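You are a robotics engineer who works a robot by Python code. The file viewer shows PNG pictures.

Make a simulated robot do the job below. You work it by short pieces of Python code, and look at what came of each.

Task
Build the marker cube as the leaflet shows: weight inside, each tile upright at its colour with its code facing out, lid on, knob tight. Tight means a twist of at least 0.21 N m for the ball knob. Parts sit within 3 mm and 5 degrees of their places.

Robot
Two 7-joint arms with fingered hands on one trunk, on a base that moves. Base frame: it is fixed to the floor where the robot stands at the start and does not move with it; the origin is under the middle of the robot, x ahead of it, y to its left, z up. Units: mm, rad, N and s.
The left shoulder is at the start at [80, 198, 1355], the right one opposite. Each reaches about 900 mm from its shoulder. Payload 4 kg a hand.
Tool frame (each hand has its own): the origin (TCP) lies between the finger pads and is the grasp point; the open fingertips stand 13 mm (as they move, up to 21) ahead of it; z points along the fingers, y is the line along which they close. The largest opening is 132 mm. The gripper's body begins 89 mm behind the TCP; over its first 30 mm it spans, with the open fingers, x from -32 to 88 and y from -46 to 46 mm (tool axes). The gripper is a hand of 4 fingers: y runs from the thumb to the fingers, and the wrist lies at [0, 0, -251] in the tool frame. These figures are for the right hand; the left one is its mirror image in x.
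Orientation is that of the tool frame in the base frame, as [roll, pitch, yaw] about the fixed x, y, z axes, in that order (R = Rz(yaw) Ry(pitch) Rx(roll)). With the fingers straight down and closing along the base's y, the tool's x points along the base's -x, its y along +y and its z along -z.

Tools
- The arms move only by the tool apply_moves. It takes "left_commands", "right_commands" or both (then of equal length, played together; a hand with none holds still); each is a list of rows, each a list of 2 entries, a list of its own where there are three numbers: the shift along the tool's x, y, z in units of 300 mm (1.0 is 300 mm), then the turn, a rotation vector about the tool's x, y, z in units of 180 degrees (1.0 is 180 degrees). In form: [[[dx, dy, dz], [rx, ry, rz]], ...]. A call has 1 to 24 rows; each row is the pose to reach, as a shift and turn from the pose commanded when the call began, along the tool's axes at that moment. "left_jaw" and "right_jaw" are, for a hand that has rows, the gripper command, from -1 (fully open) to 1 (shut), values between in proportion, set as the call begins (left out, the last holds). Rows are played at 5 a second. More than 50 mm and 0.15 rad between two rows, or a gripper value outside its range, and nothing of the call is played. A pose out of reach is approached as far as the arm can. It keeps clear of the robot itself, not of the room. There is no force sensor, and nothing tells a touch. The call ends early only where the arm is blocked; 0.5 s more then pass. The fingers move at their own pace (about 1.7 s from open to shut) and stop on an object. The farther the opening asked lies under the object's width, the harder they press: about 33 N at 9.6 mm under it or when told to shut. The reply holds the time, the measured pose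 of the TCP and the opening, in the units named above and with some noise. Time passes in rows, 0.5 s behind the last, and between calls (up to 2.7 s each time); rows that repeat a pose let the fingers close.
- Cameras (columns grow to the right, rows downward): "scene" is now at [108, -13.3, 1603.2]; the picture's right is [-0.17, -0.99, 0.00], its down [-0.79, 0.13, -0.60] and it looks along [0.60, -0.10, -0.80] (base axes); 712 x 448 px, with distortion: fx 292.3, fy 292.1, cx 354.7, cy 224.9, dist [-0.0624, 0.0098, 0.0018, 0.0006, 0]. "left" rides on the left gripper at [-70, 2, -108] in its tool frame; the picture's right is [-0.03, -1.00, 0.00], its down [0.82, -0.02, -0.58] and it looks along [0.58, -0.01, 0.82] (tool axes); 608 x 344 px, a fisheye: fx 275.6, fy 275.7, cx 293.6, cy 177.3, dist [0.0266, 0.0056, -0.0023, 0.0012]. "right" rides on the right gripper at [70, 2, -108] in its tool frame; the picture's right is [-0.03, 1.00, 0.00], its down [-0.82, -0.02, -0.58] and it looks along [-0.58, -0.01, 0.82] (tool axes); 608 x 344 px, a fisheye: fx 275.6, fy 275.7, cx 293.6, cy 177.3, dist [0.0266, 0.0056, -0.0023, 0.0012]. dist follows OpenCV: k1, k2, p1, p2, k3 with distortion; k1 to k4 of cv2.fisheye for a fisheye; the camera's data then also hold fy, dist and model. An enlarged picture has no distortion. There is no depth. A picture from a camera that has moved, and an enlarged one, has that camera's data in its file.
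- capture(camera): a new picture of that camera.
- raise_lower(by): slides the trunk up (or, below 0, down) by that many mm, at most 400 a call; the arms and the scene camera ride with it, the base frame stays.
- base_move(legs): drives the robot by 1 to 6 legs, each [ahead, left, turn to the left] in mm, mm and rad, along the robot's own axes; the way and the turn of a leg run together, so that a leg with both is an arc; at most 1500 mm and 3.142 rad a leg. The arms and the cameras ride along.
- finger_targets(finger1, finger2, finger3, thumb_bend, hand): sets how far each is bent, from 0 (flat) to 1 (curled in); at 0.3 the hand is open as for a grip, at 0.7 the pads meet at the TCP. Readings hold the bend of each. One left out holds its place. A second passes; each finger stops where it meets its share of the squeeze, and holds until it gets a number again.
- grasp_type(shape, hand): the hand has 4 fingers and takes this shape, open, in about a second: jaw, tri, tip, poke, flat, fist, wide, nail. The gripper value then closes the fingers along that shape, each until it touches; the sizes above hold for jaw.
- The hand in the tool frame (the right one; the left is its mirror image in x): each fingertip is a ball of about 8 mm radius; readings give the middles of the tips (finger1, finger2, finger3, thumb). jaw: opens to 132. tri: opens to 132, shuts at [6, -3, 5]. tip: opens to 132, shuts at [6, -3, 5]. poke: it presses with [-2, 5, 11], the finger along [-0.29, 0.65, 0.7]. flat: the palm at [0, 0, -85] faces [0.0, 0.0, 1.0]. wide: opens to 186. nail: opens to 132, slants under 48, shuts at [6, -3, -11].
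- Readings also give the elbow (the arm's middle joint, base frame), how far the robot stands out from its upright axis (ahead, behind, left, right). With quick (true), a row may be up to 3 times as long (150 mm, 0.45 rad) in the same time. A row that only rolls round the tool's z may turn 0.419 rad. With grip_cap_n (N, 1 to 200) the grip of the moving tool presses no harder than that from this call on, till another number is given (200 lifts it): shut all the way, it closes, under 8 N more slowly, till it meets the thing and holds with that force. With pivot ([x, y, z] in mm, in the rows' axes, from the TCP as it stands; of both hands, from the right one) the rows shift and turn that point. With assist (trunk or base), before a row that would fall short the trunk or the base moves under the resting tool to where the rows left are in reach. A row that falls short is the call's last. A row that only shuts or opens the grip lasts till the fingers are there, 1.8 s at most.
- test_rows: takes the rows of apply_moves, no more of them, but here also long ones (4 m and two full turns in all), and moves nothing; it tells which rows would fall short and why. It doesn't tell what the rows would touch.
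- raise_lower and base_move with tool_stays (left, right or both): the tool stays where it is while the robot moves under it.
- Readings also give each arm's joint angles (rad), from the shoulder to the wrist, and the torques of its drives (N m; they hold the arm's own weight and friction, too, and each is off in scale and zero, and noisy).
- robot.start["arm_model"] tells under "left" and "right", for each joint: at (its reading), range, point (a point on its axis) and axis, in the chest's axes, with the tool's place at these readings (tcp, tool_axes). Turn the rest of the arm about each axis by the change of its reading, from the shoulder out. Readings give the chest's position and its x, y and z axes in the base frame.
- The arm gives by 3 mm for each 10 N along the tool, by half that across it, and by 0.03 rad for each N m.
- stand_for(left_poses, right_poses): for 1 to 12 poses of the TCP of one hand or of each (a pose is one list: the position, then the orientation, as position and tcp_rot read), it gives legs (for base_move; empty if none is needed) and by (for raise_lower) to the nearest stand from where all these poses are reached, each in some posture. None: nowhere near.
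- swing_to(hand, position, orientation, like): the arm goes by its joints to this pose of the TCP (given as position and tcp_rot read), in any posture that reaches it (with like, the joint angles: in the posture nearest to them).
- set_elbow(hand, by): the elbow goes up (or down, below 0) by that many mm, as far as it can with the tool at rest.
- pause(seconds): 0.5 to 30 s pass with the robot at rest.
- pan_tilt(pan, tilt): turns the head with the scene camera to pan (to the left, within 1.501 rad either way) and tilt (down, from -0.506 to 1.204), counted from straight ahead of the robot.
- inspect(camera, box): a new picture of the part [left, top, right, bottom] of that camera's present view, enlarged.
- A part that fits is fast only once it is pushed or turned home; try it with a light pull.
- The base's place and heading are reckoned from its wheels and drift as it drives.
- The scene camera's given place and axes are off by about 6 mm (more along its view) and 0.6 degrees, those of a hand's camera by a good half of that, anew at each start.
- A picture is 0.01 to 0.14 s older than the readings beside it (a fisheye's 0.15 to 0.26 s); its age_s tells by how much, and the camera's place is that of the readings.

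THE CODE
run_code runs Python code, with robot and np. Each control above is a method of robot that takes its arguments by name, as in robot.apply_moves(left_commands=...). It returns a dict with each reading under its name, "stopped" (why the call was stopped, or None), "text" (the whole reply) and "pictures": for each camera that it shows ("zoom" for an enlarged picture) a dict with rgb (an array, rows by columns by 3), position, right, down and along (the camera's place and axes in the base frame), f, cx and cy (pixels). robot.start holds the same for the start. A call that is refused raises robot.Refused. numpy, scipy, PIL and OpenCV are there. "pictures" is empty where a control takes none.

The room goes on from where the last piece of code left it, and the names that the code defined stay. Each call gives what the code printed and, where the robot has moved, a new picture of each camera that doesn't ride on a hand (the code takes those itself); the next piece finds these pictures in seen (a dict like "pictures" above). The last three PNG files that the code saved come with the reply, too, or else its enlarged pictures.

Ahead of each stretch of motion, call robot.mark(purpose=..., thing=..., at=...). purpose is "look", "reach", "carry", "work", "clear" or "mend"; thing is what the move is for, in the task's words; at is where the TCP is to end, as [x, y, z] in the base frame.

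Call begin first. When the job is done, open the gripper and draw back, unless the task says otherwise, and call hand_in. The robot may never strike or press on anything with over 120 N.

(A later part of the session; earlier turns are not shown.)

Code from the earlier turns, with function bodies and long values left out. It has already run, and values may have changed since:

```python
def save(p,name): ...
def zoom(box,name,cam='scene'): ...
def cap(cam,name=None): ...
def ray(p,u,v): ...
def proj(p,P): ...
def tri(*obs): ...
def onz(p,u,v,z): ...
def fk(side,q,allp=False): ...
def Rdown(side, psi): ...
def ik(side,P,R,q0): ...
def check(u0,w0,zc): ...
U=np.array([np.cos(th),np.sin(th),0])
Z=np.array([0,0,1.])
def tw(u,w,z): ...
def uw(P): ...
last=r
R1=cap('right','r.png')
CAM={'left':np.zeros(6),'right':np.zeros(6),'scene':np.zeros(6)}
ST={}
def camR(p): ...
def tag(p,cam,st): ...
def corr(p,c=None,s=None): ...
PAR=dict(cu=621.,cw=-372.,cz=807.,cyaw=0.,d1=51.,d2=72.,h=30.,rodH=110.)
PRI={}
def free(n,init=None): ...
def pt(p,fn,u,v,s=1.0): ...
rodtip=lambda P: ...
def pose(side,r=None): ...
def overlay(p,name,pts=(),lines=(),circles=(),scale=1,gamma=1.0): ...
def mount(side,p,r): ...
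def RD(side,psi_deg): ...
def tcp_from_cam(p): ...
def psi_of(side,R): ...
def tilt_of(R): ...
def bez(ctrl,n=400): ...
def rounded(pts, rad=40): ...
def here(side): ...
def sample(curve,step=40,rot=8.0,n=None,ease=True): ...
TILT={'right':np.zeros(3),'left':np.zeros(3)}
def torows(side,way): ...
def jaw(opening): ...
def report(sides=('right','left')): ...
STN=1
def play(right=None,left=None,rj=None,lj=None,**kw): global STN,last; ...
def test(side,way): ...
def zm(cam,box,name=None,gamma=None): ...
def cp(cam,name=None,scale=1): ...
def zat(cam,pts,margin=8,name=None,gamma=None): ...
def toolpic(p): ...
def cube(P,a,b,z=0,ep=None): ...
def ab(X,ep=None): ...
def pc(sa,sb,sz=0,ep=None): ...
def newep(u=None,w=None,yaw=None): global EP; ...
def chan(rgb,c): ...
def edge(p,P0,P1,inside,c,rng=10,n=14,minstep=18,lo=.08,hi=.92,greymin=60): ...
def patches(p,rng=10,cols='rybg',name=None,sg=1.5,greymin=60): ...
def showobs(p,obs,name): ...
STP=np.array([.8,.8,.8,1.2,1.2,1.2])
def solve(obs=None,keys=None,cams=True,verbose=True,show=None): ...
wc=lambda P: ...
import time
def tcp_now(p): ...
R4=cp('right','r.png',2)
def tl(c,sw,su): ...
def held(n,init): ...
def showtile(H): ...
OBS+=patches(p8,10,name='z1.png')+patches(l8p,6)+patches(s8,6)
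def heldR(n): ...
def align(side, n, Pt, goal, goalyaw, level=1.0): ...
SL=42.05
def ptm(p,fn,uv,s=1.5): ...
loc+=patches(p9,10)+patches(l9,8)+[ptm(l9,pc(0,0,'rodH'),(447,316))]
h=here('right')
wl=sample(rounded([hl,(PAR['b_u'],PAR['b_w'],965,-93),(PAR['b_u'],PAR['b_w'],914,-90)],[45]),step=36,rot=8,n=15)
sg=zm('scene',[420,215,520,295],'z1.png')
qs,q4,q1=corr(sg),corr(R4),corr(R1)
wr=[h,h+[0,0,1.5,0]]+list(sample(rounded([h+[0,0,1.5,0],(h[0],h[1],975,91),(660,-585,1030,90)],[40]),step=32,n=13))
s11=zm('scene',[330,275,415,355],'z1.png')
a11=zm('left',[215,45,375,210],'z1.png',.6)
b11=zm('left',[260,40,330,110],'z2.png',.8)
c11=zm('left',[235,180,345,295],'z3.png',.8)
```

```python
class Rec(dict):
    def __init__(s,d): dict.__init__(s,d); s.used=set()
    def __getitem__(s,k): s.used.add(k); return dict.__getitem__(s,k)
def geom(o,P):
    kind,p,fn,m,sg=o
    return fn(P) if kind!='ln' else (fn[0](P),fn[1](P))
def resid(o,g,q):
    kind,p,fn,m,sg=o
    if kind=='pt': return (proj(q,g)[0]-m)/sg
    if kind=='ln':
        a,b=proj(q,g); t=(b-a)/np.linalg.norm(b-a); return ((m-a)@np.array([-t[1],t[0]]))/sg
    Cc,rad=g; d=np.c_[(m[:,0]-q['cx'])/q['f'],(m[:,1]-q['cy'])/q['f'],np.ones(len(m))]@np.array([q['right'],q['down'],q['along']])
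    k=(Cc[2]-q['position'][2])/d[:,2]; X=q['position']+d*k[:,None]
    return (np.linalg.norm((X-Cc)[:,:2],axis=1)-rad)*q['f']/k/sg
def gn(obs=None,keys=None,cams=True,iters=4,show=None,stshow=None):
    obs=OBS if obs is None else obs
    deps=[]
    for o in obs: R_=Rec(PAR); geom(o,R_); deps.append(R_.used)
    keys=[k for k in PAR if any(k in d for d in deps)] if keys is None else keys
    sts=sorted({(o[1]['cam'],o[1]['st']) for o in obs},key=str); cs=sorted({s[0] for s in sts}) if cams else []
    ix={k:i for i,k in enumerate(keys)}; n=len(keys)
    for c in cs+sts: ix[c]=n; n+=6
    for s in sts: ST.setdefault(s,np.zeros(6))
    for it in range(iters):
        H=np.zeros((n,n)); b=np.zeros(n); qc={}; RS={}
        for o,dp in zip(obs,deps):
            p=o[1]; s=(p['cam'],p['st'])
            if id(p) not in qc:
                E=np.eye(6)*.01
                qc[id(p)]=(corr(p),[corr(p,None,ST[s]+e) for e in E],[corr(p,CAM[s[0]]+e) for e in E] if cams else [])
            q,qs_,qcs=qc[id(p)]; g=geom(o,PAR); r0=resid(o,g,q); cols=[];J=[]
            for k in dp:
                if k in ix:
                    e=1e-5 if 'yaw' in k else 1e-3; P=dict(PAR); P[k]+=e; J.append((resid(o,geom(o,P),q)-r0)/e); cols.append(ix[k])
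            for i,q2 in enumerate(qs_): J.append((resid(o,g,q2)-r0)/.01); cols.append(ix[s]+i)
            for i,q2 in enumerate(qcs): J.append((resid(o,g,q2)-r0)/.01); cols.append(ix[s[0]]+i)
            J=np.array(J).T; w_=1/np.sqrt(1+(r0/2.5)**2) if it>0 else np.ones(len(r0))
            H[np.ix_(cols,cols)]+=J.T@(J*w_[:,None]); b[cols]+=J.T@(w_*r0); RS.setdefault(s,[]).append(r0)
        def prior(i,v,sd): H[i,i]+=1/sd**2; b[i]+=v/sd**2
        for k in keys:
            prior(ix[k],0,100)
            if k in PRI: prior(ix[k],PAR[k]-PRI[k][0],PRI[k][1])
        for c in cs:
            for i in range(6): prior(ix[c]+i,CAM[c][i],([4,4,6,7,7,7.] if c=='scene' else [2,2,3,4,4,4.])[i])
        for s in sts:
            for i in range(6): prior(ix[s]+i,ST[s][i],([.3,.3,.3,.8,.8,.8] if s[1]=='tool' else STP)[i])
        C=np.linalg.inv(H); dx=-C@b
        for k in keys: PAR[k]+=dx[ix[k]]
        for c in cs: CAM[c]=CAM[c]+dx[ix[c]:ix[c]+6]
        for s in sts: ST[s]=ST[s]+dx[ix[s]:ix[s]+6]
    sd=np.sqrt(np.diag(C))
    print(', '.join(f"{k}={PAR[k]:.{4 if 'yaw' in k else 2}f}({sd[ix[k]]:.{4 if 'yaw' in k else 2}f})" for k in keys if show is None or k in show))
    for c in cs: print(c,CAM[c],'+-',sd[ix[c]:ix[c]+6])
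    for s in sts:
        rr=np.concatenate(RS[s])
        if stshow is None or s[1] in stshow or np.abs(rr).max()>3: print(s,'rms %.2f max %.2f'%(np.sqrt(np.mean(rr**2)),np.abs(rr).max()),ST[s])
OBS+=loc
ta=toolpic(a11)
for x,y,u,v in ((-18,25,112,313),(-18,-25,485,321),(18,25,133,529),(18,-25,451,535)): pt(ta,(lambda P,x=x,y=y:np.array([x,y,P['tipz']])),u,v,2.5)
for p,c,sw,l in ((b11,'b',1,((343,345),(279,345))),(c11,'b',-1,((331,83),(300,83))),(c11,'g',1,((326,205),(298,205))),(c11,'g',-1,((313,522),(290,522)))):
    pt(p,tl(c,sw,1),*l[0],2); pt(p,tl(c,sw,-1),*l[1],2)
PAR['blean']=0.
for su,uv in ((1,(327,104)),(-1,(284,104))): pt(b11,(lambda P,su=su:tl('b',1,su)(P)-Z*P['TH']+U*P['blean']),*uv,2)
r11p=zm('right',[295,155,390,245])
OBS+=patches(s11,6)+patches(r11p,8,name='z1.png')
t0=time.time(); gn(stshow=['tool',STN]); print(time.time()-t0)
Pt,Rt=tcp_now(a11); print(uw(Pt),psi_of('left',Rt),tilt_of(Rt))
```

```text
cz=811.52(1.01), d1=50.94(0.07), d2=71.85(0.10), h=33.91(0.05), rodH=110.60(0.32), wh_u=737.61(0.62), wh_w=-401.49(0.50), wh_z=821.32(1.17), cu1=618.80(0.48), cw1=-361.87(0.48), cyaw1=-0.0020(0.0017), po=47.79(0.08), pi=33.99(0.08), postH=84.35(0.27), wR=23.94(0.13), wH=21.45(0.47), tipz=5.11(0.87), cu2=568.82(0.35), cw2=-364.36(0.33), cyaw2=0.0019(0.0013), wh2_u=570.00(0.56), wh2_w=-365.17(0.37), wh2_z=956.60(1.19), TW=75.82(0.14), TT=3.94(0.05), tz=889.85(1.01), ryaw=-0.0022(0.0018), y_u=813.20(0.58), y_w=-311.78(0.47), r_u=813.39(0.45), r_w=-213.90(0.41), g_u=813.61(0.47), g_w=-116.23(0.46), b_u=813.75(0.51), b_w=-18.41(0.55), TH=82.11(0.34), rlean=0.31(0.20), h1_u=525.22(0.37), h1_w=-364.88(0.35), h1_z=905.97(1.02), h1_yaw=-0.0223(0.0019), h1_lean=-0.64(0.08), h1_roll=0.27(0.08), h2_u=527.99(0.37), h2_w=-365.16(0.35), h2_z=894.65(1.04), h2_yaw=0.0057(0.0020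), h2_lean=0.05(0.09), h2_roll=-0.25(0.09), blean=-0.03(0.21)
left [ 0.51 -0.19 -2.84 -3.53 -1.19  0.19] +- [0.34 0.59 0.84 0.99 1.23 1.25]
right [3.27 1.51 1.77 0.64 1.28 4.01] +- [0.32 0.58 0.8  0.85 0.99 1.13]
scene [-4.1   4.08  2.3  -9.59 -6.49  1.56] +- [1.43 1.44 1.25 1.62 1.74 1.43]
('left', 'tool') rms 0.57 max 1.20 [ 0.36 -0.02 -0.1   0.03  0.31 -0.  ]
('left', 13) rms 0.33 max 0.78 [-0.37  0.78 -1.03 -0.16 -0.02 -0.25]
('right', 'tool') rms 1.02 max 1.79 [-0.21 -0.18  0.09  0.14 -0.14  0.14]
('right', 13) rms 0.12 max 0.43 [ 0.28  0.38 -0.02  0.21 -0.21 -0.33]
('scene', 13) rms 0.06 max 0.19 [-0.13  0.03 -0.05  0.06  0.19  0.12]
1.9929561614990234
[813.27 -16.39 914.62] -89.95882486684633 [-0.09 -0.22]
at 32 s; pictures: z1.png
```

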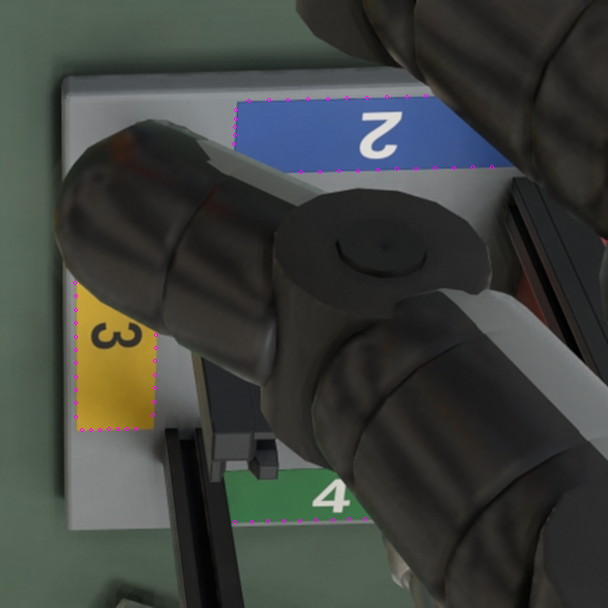

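```python
PRI.update(d2=(72,.08),d1=(51,.08),h=(34,.05),TW=(76,.1),TT=(4,.05)); gn(stshow=[],show=['cz','tz','TH','postH','rodH','po','pi','b_u','b_w','cu2','cw2','cyaw2'])
Pt,Rt=tcp_now(a11)
d=np.array([PAR['b_u'],PAR['b_w'],PAR['tz']-5.0])-uw(Pt); print(d)
tgt=here('left')+np.r_[d,0]
robot.mark(purpose='reach',thing='blue tile',at=list(tw(*tgt[:3])))
play(left=sample(np.linspace(here('left'),tgt,50),step=20))
play(left=[here('left')],lj=1.0)
print(last['left_fingertips'])
L12=cp('left','l.png',2)
h=here('left')
tgt=np.r_[uw(cube(PAR,0,-SL,PAR['postH']+9+77)),np.degrees(PAR['cyaw2'])]; print(tgt)
way=sample(rounded([h,(h[0],h[1],925,-90),(h[0],h[1],1012,-88),(tgt[0],tgt[1],1012,tgt[3]),tgt],[1,70,25]),step=38); print(way); test('left',way)
```

```text
cz=811.18(0.97), rodH=110.76(0.28), po=47.86(0.07), pi=34.04(0.07), postH=84.48(0.25), cu2=568.79(0.35), cw2=-364.52(0.31), cyaw2=0.0019(0.0013), tz=889.65(0.99), b_u=813.94(0.50), b_w=-18.09(0.50), TH=82.21(0.32)
left [ 0.43 -0.23 -2.97 -3.59 -1.15  0.24] +- [0.34 0.59 0.84 0.99 1.23 1.23]
right [3.22 1.42 1.66 0.6  1.21 3.91] +- [0.32 0.58 0.8  0.84 0.99 1.12]
scene [-4.09  3.94  1.34 -9.56 -6.38  1.5 ] +- [1.43 1.44 1.04 1.62 1.73 1.43]
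[  0.42  -2.03 -29.9 ]
t 33.4 rows 3 stopped: None
left at [815.55 -18.73 884.1 ] psi -89.8 tilt [-0.21 -0.23] cmd [815.32 -18.36 884.1  -90.  ] open 33.3 q [0.117, 0.504, 0.328, 0.918, 2.382, 2.182, -0.883] tq [0.33, 15.48, 12.7, 6.66, -0.02, -0.15, -0.01]
t 35.4 rows 1 stopped: None
left at [815.6  -18.54 883.9 ] psi -89.8 tilt [-0.09 -0.23] cmd [815.32 -18.36 884.1  -90.  ] open 0.2 q [0.117, 0.503, 0.328, 0.92, 2.382, 2.18, -0.885] tq [0.39, 15.94, 12.69, 6.78, -0.12, 0.01, -0.04]
[[-18.3, 7.1, 3.8], [17.5, 5.6, 5.3], [18.0, -6.0, 3.5], [-18.0, -5.9, 4.0]]
[ 568.87 -406.57  981.66    0.11]
[[ 815.32  -18.36  904.71  -90.  ]
 [ 815.32  -18.36  942.18  -89.61]
 [ 814.62  -19.45  979.54  -88.5 ]
 [ 801.26  -40.51 1005.46  -83.12]
 [ 781.57  -71.52 1011.88  -75.94]
 [ 761.49 -103.15 1012.    -68.75]
 [ 741.41 -134.79 1012.    -61.57]
 [ 721.32 -166.42 1012.    -54.39]
 [ 701.24 -198.05 1012.    -47.21]
 [ 681.16 -229.69 1012.    -40.03]
 [ 661.08 -261.32 1012.    -32.86]
 [ 641.   -292.95 1012.    -25.68]
 [ 620.92 -324.58 1012.    -18.5 ]
 [ 600.84 -356.22 1012.    -11.32]
 [ 580.76 -387.85 1011.91   -4.14]
 [ 569.26 -405.96  994.73   -0.02]
 [ 568.87 -406.57  981.66    0.11]]
every row is in reach
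left fingertips at the last pose, as now bent (base frame): [[647.0, -233.0, 978.0], [681.0, -221.0, 977.0], [678.0, -210.0, 978.0], [643.0, -220.0, 978.0]]
at 35 s; pictures: scene, l.png
```

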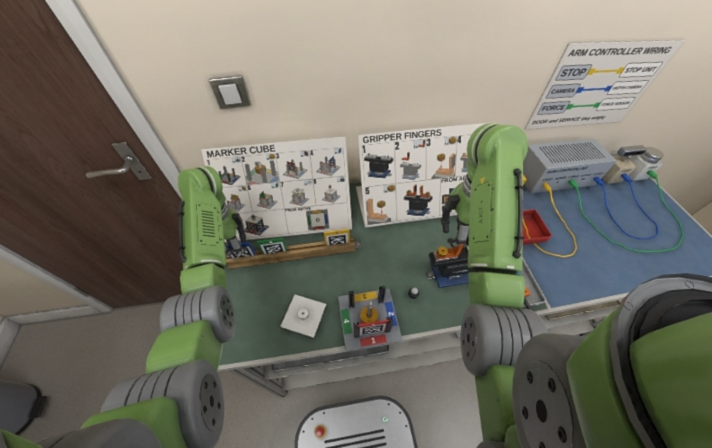

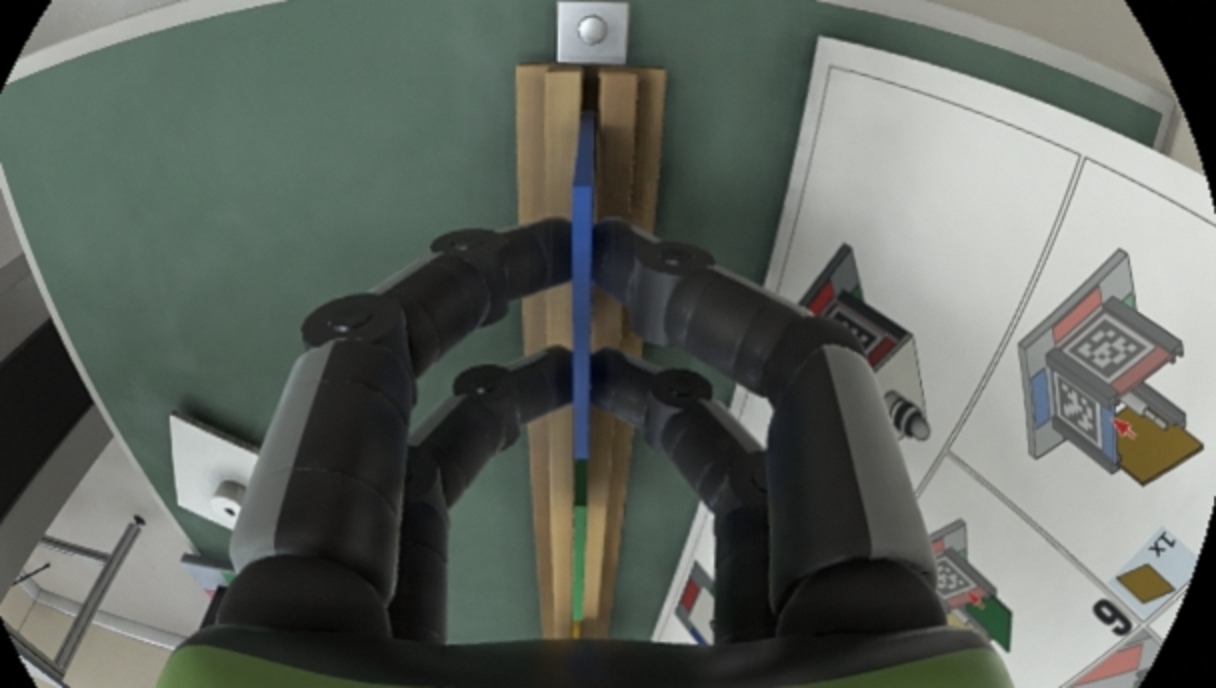

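```python
robot.mark(purpose='carry',thing='blue tile',at=list(cube(PAR,0,-SL,77)))
play(left=way)
print(last['left_fingertips'])
L13=cp('left','l.png',2); R13=cp('right','r.png',2)
s13=zm('scene',[335,275,420,355],'z1.png')
```

```text
t 39.3 rows 17 stopped: None
left at [ 567.69 -407.44  981.4 ] psi 0.0 tilt [ 0.17 -0.15] cmd [ 568.87 -406.57  981.66    0.11] open 0.2 q [-0.852, -0.087, 1.075, 1.073, 1.861, 2.845, 1.138] tq [-0.04, 11.38, 12.01, 6.09, 0.03, -0.08, 0.0]
[[-18.3, 7.1, 3.8], [17.6, 6.3, 3.1], [18.1, -7.0, 3.8], [-18.6, -6.2, 3.6]]
at 39 s; pictures: scene, l.png, r.png, z1.png
```

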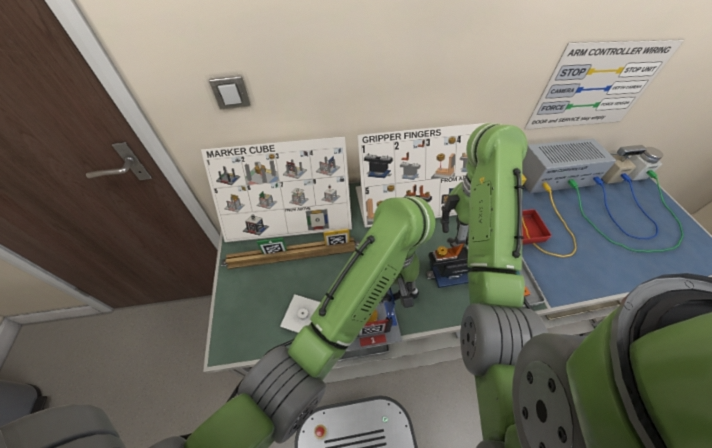

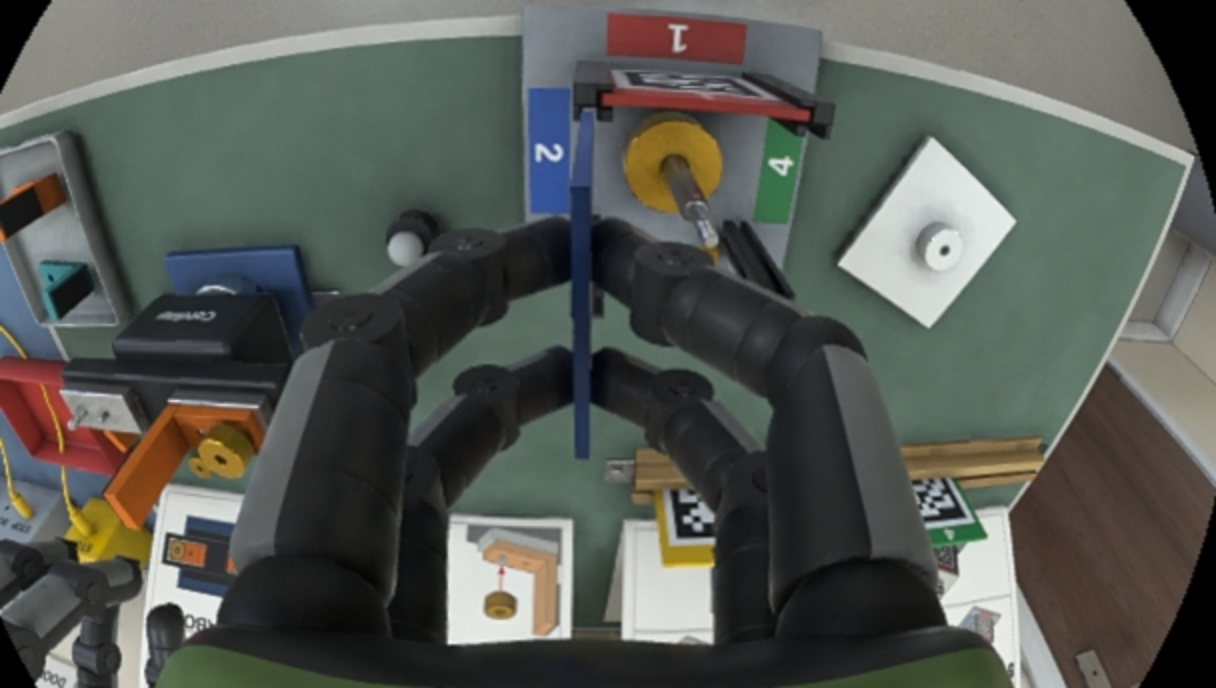

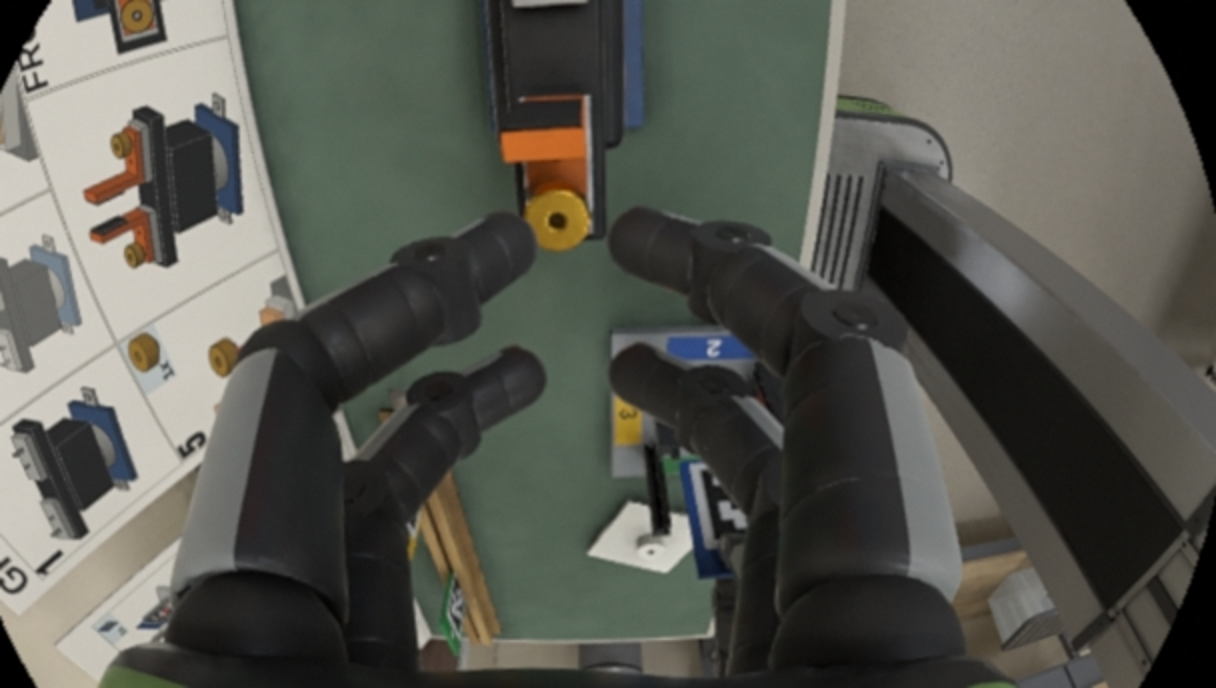

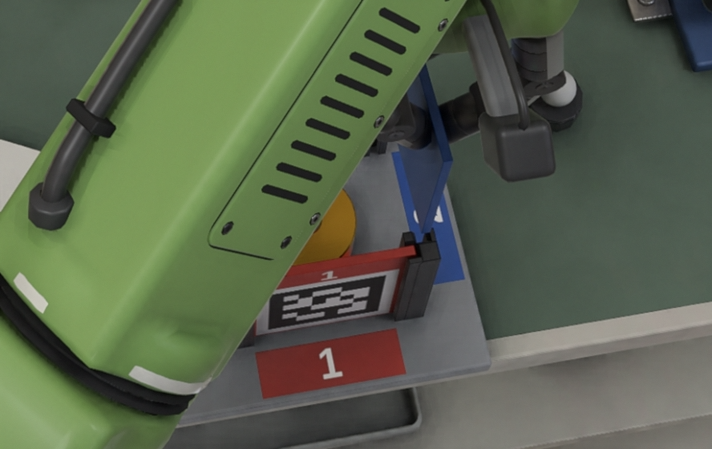

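```python
b13=zm('left',[258,26,328,100],'z1.png',.6); c13=zm('left',[245,135,340,235],'z2.png',.6); r13=zm('right',[305,205,395,295],'z3.png',.7)
p13=zm('left',[255,0,420,130]); r13p=zm('right',[295,155,390,245])
o13=patches(p13,10)+patches(r13p,8)+patches(s13,6,cols='rb')
```

```text
at 39 s; pictures: z1.png, z2.png, z3.png
```

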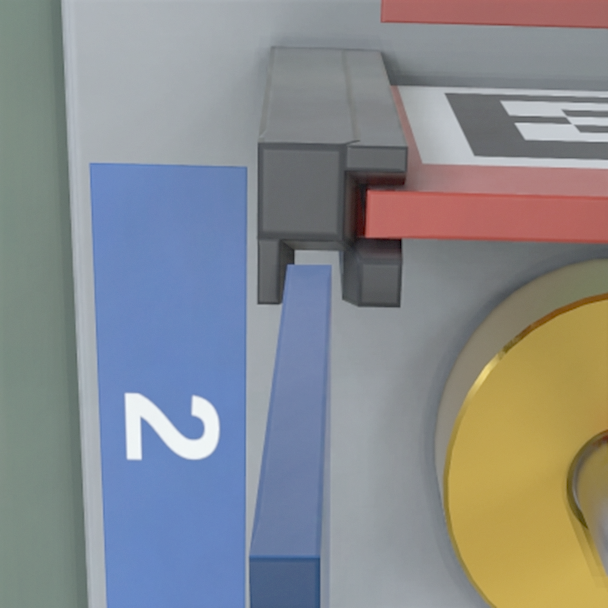

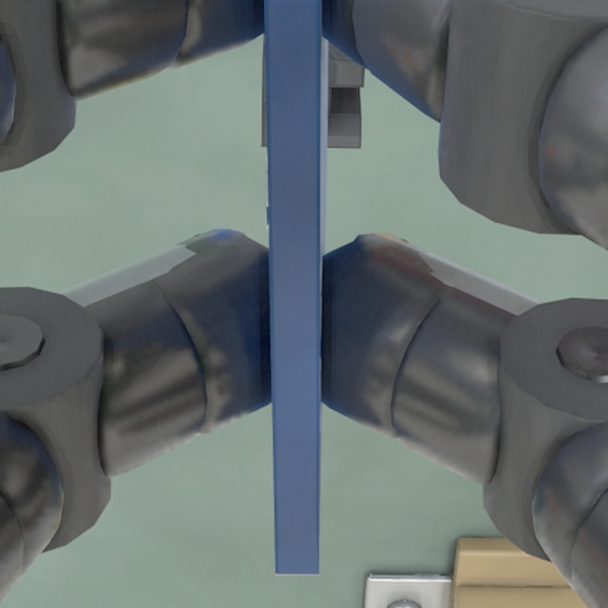

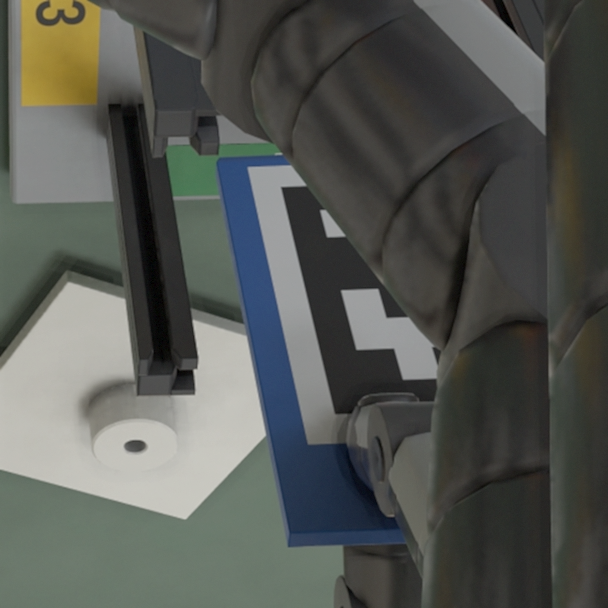

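```python
H3=held('h3',(568,-407,904,np.pi/2,0,0))
loc=[ptm(p,H3(*a),uv) for p,a,uv in ((b13,(-1,1,0),(287,265)),(b13,(1,1,0),(331,265)),(b13,(-1,1,1),(249,556)),(b13,(1,1,1),(321,557)),(c13,(-1,-1,1),(275,574)),(c13,(1,-1,1),(319,574)),
  (r13,(-1,-1,0),(219,158)),(r13,(-1,-1,1),(289,534)),(r13,(1,-1,1),(287,547)),(s13,(-1,1,1),(453,159)),(s13,(1,1,1),(445,161)))]
loc+=[ptm(p,pc(a,b,'postH'),uv,2) for p,a,b,uv in ((b13,'-po','-po',(258,143)),(b13,'-po','-pi',(407,146)),(b13,'-pi','-po',(258,303)),(b13,'-pi','-pi',(400,307)),(c13,'po','-po',(262,147)),(c13,'po','-pi',(361,148)),(r13,'po','po',(137,394)),(r13,'pi','po',(195,393)),(r13,'po','-pi',(153,157)),(r13,'pi','-pi',(219,154)))]
OBS+=loc+o13
gn(stshow=[STN],show=['cz','TH','postH','rodH','po','pi','cu2','cw2','cyaw2']+H3.keys); showtile(H3)
Pt,Rt=tcp_now(b13); print('tcp',ab(Pt),psi_of('left',Rt),tilt_of(Rt))
```

```text
cz=811.40(0.96), rodH=110.65(0.28), po=47.85(0.06), pi=34.02(0.06), postH=84.41(0.20), cu2=568.97(0.29), cw2=-364.63(0.27), cyaw2=0.0018(0.0012), TH=82.35(0.27), h3_u=567.65(0.32), h3_w=-406.66(0.30), h3_z=905.57(1.00), h3_yaw=1.5966(0.0020), h3_lean=-0.96(0.09), h3_roll=-0.08(0.08)
left [ 0.29 -0.3  -2.94 -3.09 -0.09  0.99] +- [0.3  0.58 0.82 0.83 1.06 1.12]
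right [3.14 1.57 1.58 0.84 1.05 3.91] +- [0.31 0.57 0.79 0.76 0.91 1.05]
scene [-3.9   4.56  1.14 -8.55 -6.47  1.69] +- [1.24 1.27 1.02 1.4  1.52 1.31]
('left', 16) rms 0.20 max 0.83 [-0.72 -0.22 -0.34  1.03  1.49  0.01]
('right', 16) rms 0.40 max 2.23 [ 0.12  0.66 -0.04 -0.2  -0.35 -0.19]
('scene', 16) rms 0.19 max 0.84 [-0.13 -0.07 -0.18  0.14 -0.07 -0.02]
bottom - [ 36.58 -41.11  94.23]
bottom + [-39.37 -42.93  94.12]
top - [ 36.5  -42.49 176.57]
top + [-39.45 -44.32 176.46]
tcp [ -1.51 -42.61 171.2 ] -0.042851702528249595 [ 0.05 -0.06]
at 39 s; pictures: none, as the robot has not moved
```

```python
SL=42.0
tgt=align('left','h3',Pt,cube(PAR,0,-SL,PAR['postH']-0.5),PAR['cyaw2']+np.pi/2); print(here('left'),tgt,np.degrees(TILT['left']))
robot.mark(purpose='carry',thing='blue tile',at=list(cube(PAR,0,-SL,77)))
play(left=[tgt+[0,0,5,0],tgt])
b14=zm('left',[258,26,328,100],'z1.png',.6); c14=zm('left',[245,135,340,235],'z2.png',.6); r14=zm('right',[305,205,395,295],'z3.png',.7)
p14=zm('left',[255,0,420,130]); r14p=zm('right',[295,155,390,245])
```

```text
[ 568.87 -406.57  981.66    0.11] [ 570.36 -405.25  971.39   -1.26] [-0.96 -0.06 -0.  ]
t 40.9 rows 2 stopped: None
left at [ 569.15 -404.75  970.  ] psi -1.1 tilt [-0.19 -1.12] cmd [ 570.36 -405.25  971.39   -1.26] open 0.2 q [-0.838, -0.093, 1.023, 1.119, 1.958, 2.756, 1.192] tq [-0.14, 10.96, 11.65, 6.02, -0.15, -0.01, -0.01]
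at 41 s; pictures: scene, z1.png, z2.png, z3.png
```

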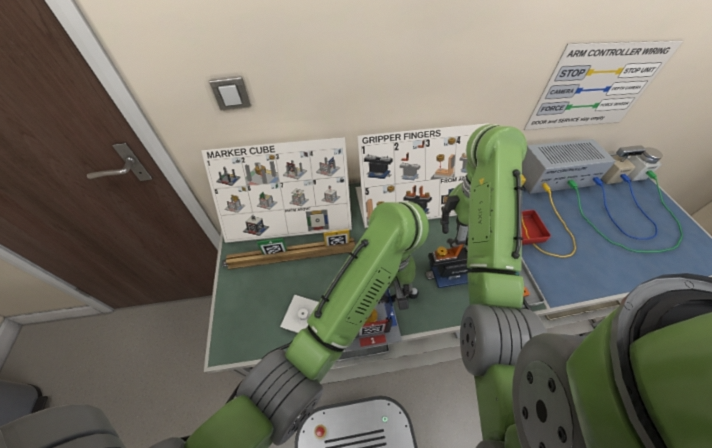

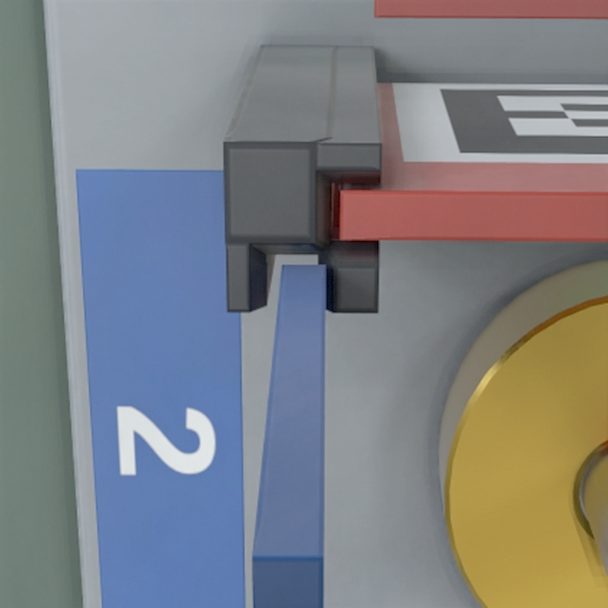

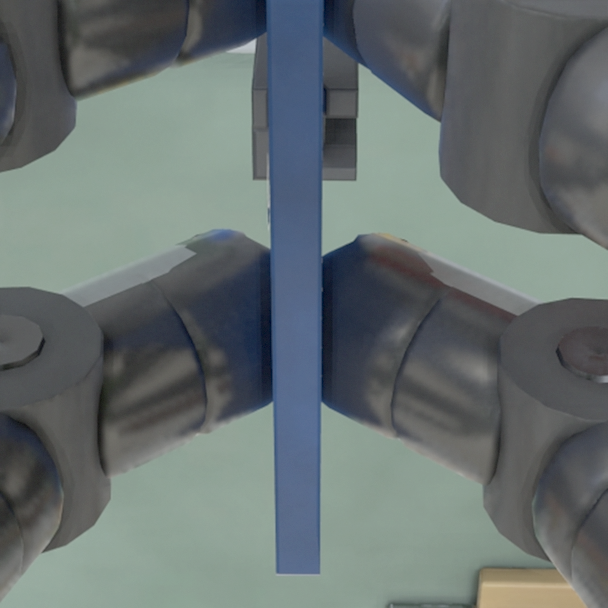

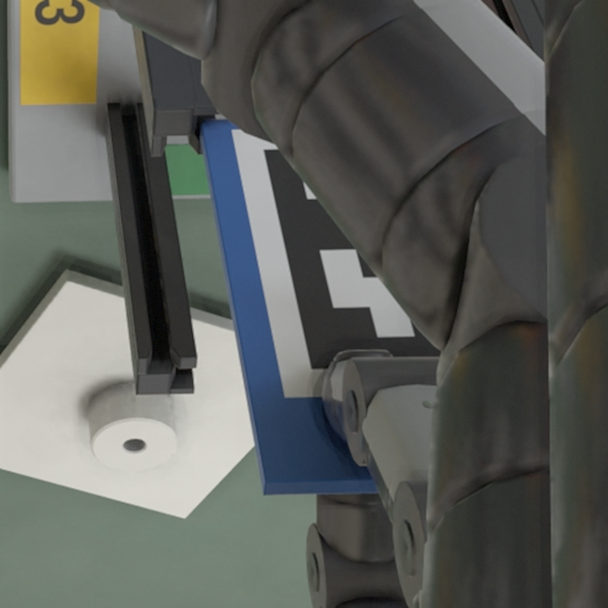

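```python
H4=held('h4',(568,-407,895,np.pi/2,0,0))
loc=[ptm(p,H4(*a),uv) for p,a,uv in ((b14,(-1,1,0),(281,265)),(b14,(1,1,0),(326,265)),(b14,(-1,1,1),(252,556)),(b14,(1,1,1),(324,557)),(c14,(-1,-1,1),(276,574)),(c14,(1,-1,1),(320,574)),
  (r14,(-1,-1,0),(201,123)),(r14,(-1,-1,1),(265,482)),(r14,(1,-1,1),(264,494)))]
loc+=[ptm(p,pc(a,b,'postH'),uv,2) for p,a,b,uv in ((b14,'-po','-po',(224,141)),(b14,'-po','-pi',(381,143)),(b14,'-pi','-po',(227,311)),(b14,'-pi','-pi',(378,312)),(c14,'po','-po',(253,179)),(c14,'po','-pi',(356,180)),(r14,'po','po',(136,393)),(r14,'pi','po',(193,392)),(r14,'po','-pi',(152,156)))]
loc+=patches(p14,10)+patches(r14p,8)
gn(loc,H4.keys,cams=False); showtile(H4); OBS+=loc
```

```text
h4_u=569.15(0.11), h4_w=-405.32(0.13), h4_z=894.89(0.20), h4_yaw=1.5764(0.0016), h4_lean=0.60(0.09), h4_roll=0.06(0.08)
('left', 17) rms 0.15 max 0.74 [-0.43  1.3   0.25  1.43  1.18  0.35]
('right', 17) rms 0.25 max 0.72 [ 0.2   0.83  0.26 -0.06  0.29 -0.23]
bottom - [ 38.1  -40.54  83.45]
bottom + [-37.87 -40.83  83.53]
top - [ 38.18 -39.69 165.8 ]
top + [-37.79 -39.97 165.88]
at 41 s; pictures: none, as the robot has not moved
```

```python
h0=here('left')+[-0.1,-1.8,0,0]
way=[h0+[0,0,-d,0] for d in (1.5,7,17,31,46,61,73,80.5,83.5)]
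robot.mark(purpose='carry',thing='blue tile',at=list(tw(*way[-1][:3])))
play(left=way)
L15=cp('left','l.png',2); b15=zm('left',[250,50,335,120],'z1.png',.6); r15=zm('right',[305,165,395,255],'z3.png',.7)
```

```text
t 43.0 rows 9 stopped: None
left at [ 569.51 -406.63  889.  ] psi -0.9 tilt [-0.19 -1.12] cmd [ 570.26 -407.05  887.89   -1.26] open 0.2 q [-0.84, 0.009, 0.632, 1.269, 2.222, 2.433, 1.459] tq [0.87, 10.0, 11.05, 6.03, -0.22, -0.3, -0.05]
at 43 s; pictures: scene, l.png, z1.png, z3.png
```

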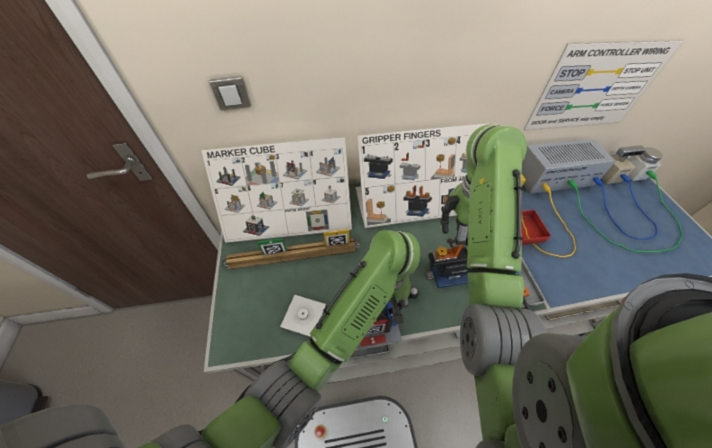

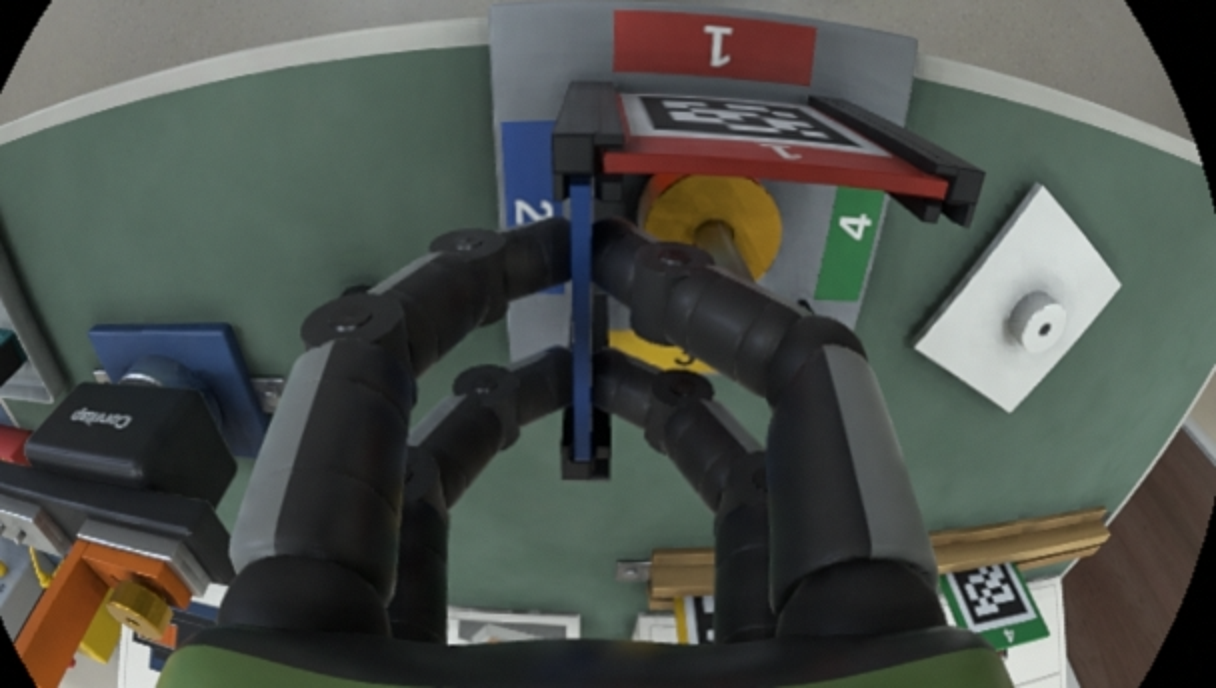

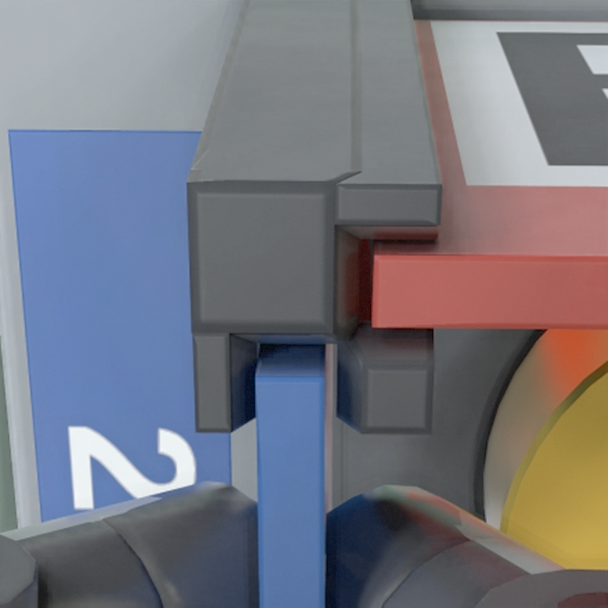

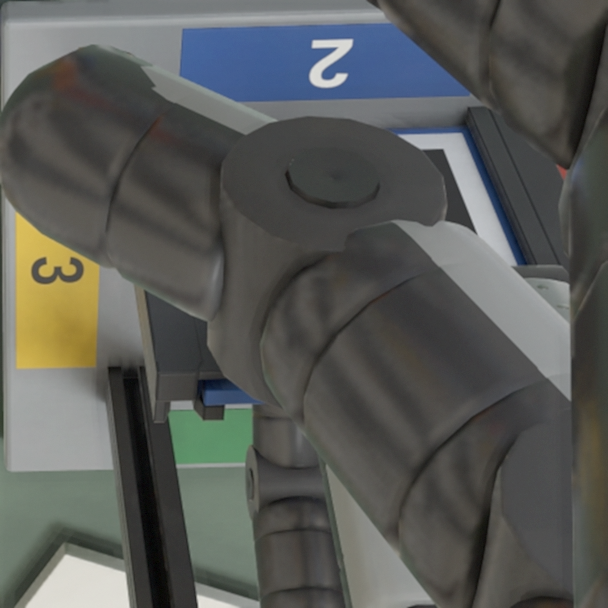

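```python
def test2(wr,wl):
    n=max(len(wr),len(wl)); wr=list(wr)+[wr[-1]]*(n-len(wr)); wl=list(wl)+[wl[-1]]*(n-len(wl))
    print(robot.test_rows(right_commands=torows('right',wr)[0],left_commands=torows('left',wl)[0])['text'])
h=here('left'); TILT['left']=np.zeros(3)
wl=[h,h+[0,0,1.5,0]]+list(sample(rounded([h+[0,0,1.5,0],(h[0],h[1],962,0),(PAR['g_u'],PAR['g_w'],955,88),(PAR['g_u'],PAR['g_w'],916,90)],[30,30]),step=36,rot=8.2))
hr=here('right')
wr=[hr]*6+list(sample(rounded([hr,(720,-480,1025,90),(PAR['y_u']+.5,PAR['y_w']-1,975,90),(PAR['y_u']+.5,PAR['y_w']-1,913,90)],[60,50]),step=36,n=len(wl)-6))
print(np.c_[np.array(wl),np.array(wr)]); test2(wr,wl)
```

```text
[[ 570.26 -407.05  887.89   -1.26  660.   -585.   1030.     90.  ]
 [ 570.26 -407.05  889.39   -1.26  660.   -585.   1030.     90.  ]
 [ 570.26 -407.05  908.46   -0.93  660.   -585.   1030.     90.  ]
 [ 571.07 -406.08  943.03   -0.04  660.   -585.   1030.     90.  ]
 [ 587.71 -386.21  961.43    6.3   660.   -585.   1030.     90.  ]
 [ 609.58 -360.1   960.87   14.2   660.   -585.   1030.     90.  ]
 [ 631.44 -333.99  960.24   22.1   670.32 -566.94 1029.14   90.  ]
 [ 653.31 -307.88  959.61   29.99  689.08 -534.11 1027.58   90.  ]
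 [ 675.18 -281.77  958.99   37.89  707.78 -501.32 1024.9    90.  ]
 [ 697.05 -255.66  958.36   45.79  726.28 -468.73 1019.67   90.  ]
 [ 718.92 -229.54  957.73   53.69  744.49 -436.49 1011.91   90.  ]
 [ 740.78 -203.43  957.1    61.58  762.47 -404.56 1002.42   90.  ]
 [ 762.65 -177.32  956.47   69.48  780.43 -372.65  992.87   90.  ]
 [ 784.52 -151.21  955.84   77.38  798.15 -341.18  981.8    90.  ]
 [ 805.86 -125.73  951.5    85.27  811.07 -318.23  955.68   90.  ]
 [ 813.88 -116.16  928.13   89.36  814.03 -312.96  926.25   90.  ]
 [ 813.93 -116.09  916.     90.    814.03 -312.96  913.     90.  ]]
every row is in reach
left fingertips at the last pose, as now bent (base frame): [[823.0, 114.0, 912.0], [811.0, 148.0, 912.0], [799.0, 144.0, 912.0], [811.0, 109.0, 912.0]]
right fingertips at the last pose, as now bent (base frame): [[859.0, -81.0, 909.0], [849.0, -47.0, 909.0], [879.0, -37.0, 910.0], [889.0, -73.0, 909.0]]
at 43 s; pictures: scene
```

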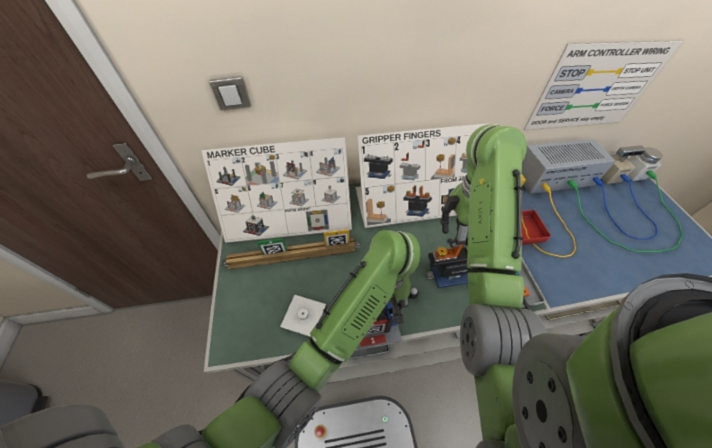

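```python
robot.mark(purpose='reach',thing='yellow tile',at=list(tw(PAR['y_u'],PAR['y_w'],884)))
play(right=wr,left=wl,rj=jaw(30),lj=jaw(17))
R16=cp('right','r.png',2)
a16=zm('right',[245,40,325,120],'z1.png'); b16=zm('right',[250,160,330,240],'z2.png')
for p,n in ((a16,'z1.png'),(b16,'z2.png')): overlay(p,n,pts=[tl(c,sw,su)(PAR) for c in 'y' for sw in (1,-1) for su in (1,-1)])
```

```text
t 47.5 rows 17 stopped: None
right at [ 812.92 -311.92  914.3 ] psi 89.9 tilt [0.09 0.11] cmd [ 814.03 -312.96  913.     90.  ] open 30.5 q [-0.295, 0.51, 0.552, 0.675, 2.398, 2.15, -0.445] tq [0.22, 17.58, 11.9, 7.92, -0.13, -0.08, 0.12]
left at [ 812.97 -115.87  914.7 ] psi 90.2 tilt [0.15 0.12] cmd [ 813.93 -116.09  916.     90.  ] open 17.2 q [-0.072, 0.557, 0.183, 1.147, 2.227, 2.402, 2.297] tq [0.49, 15.99, 11.57, 6.31, -0.06, -0.01, -0.05]
at 48 s; pictures: scene, r.png, z1.png, z2.png
```

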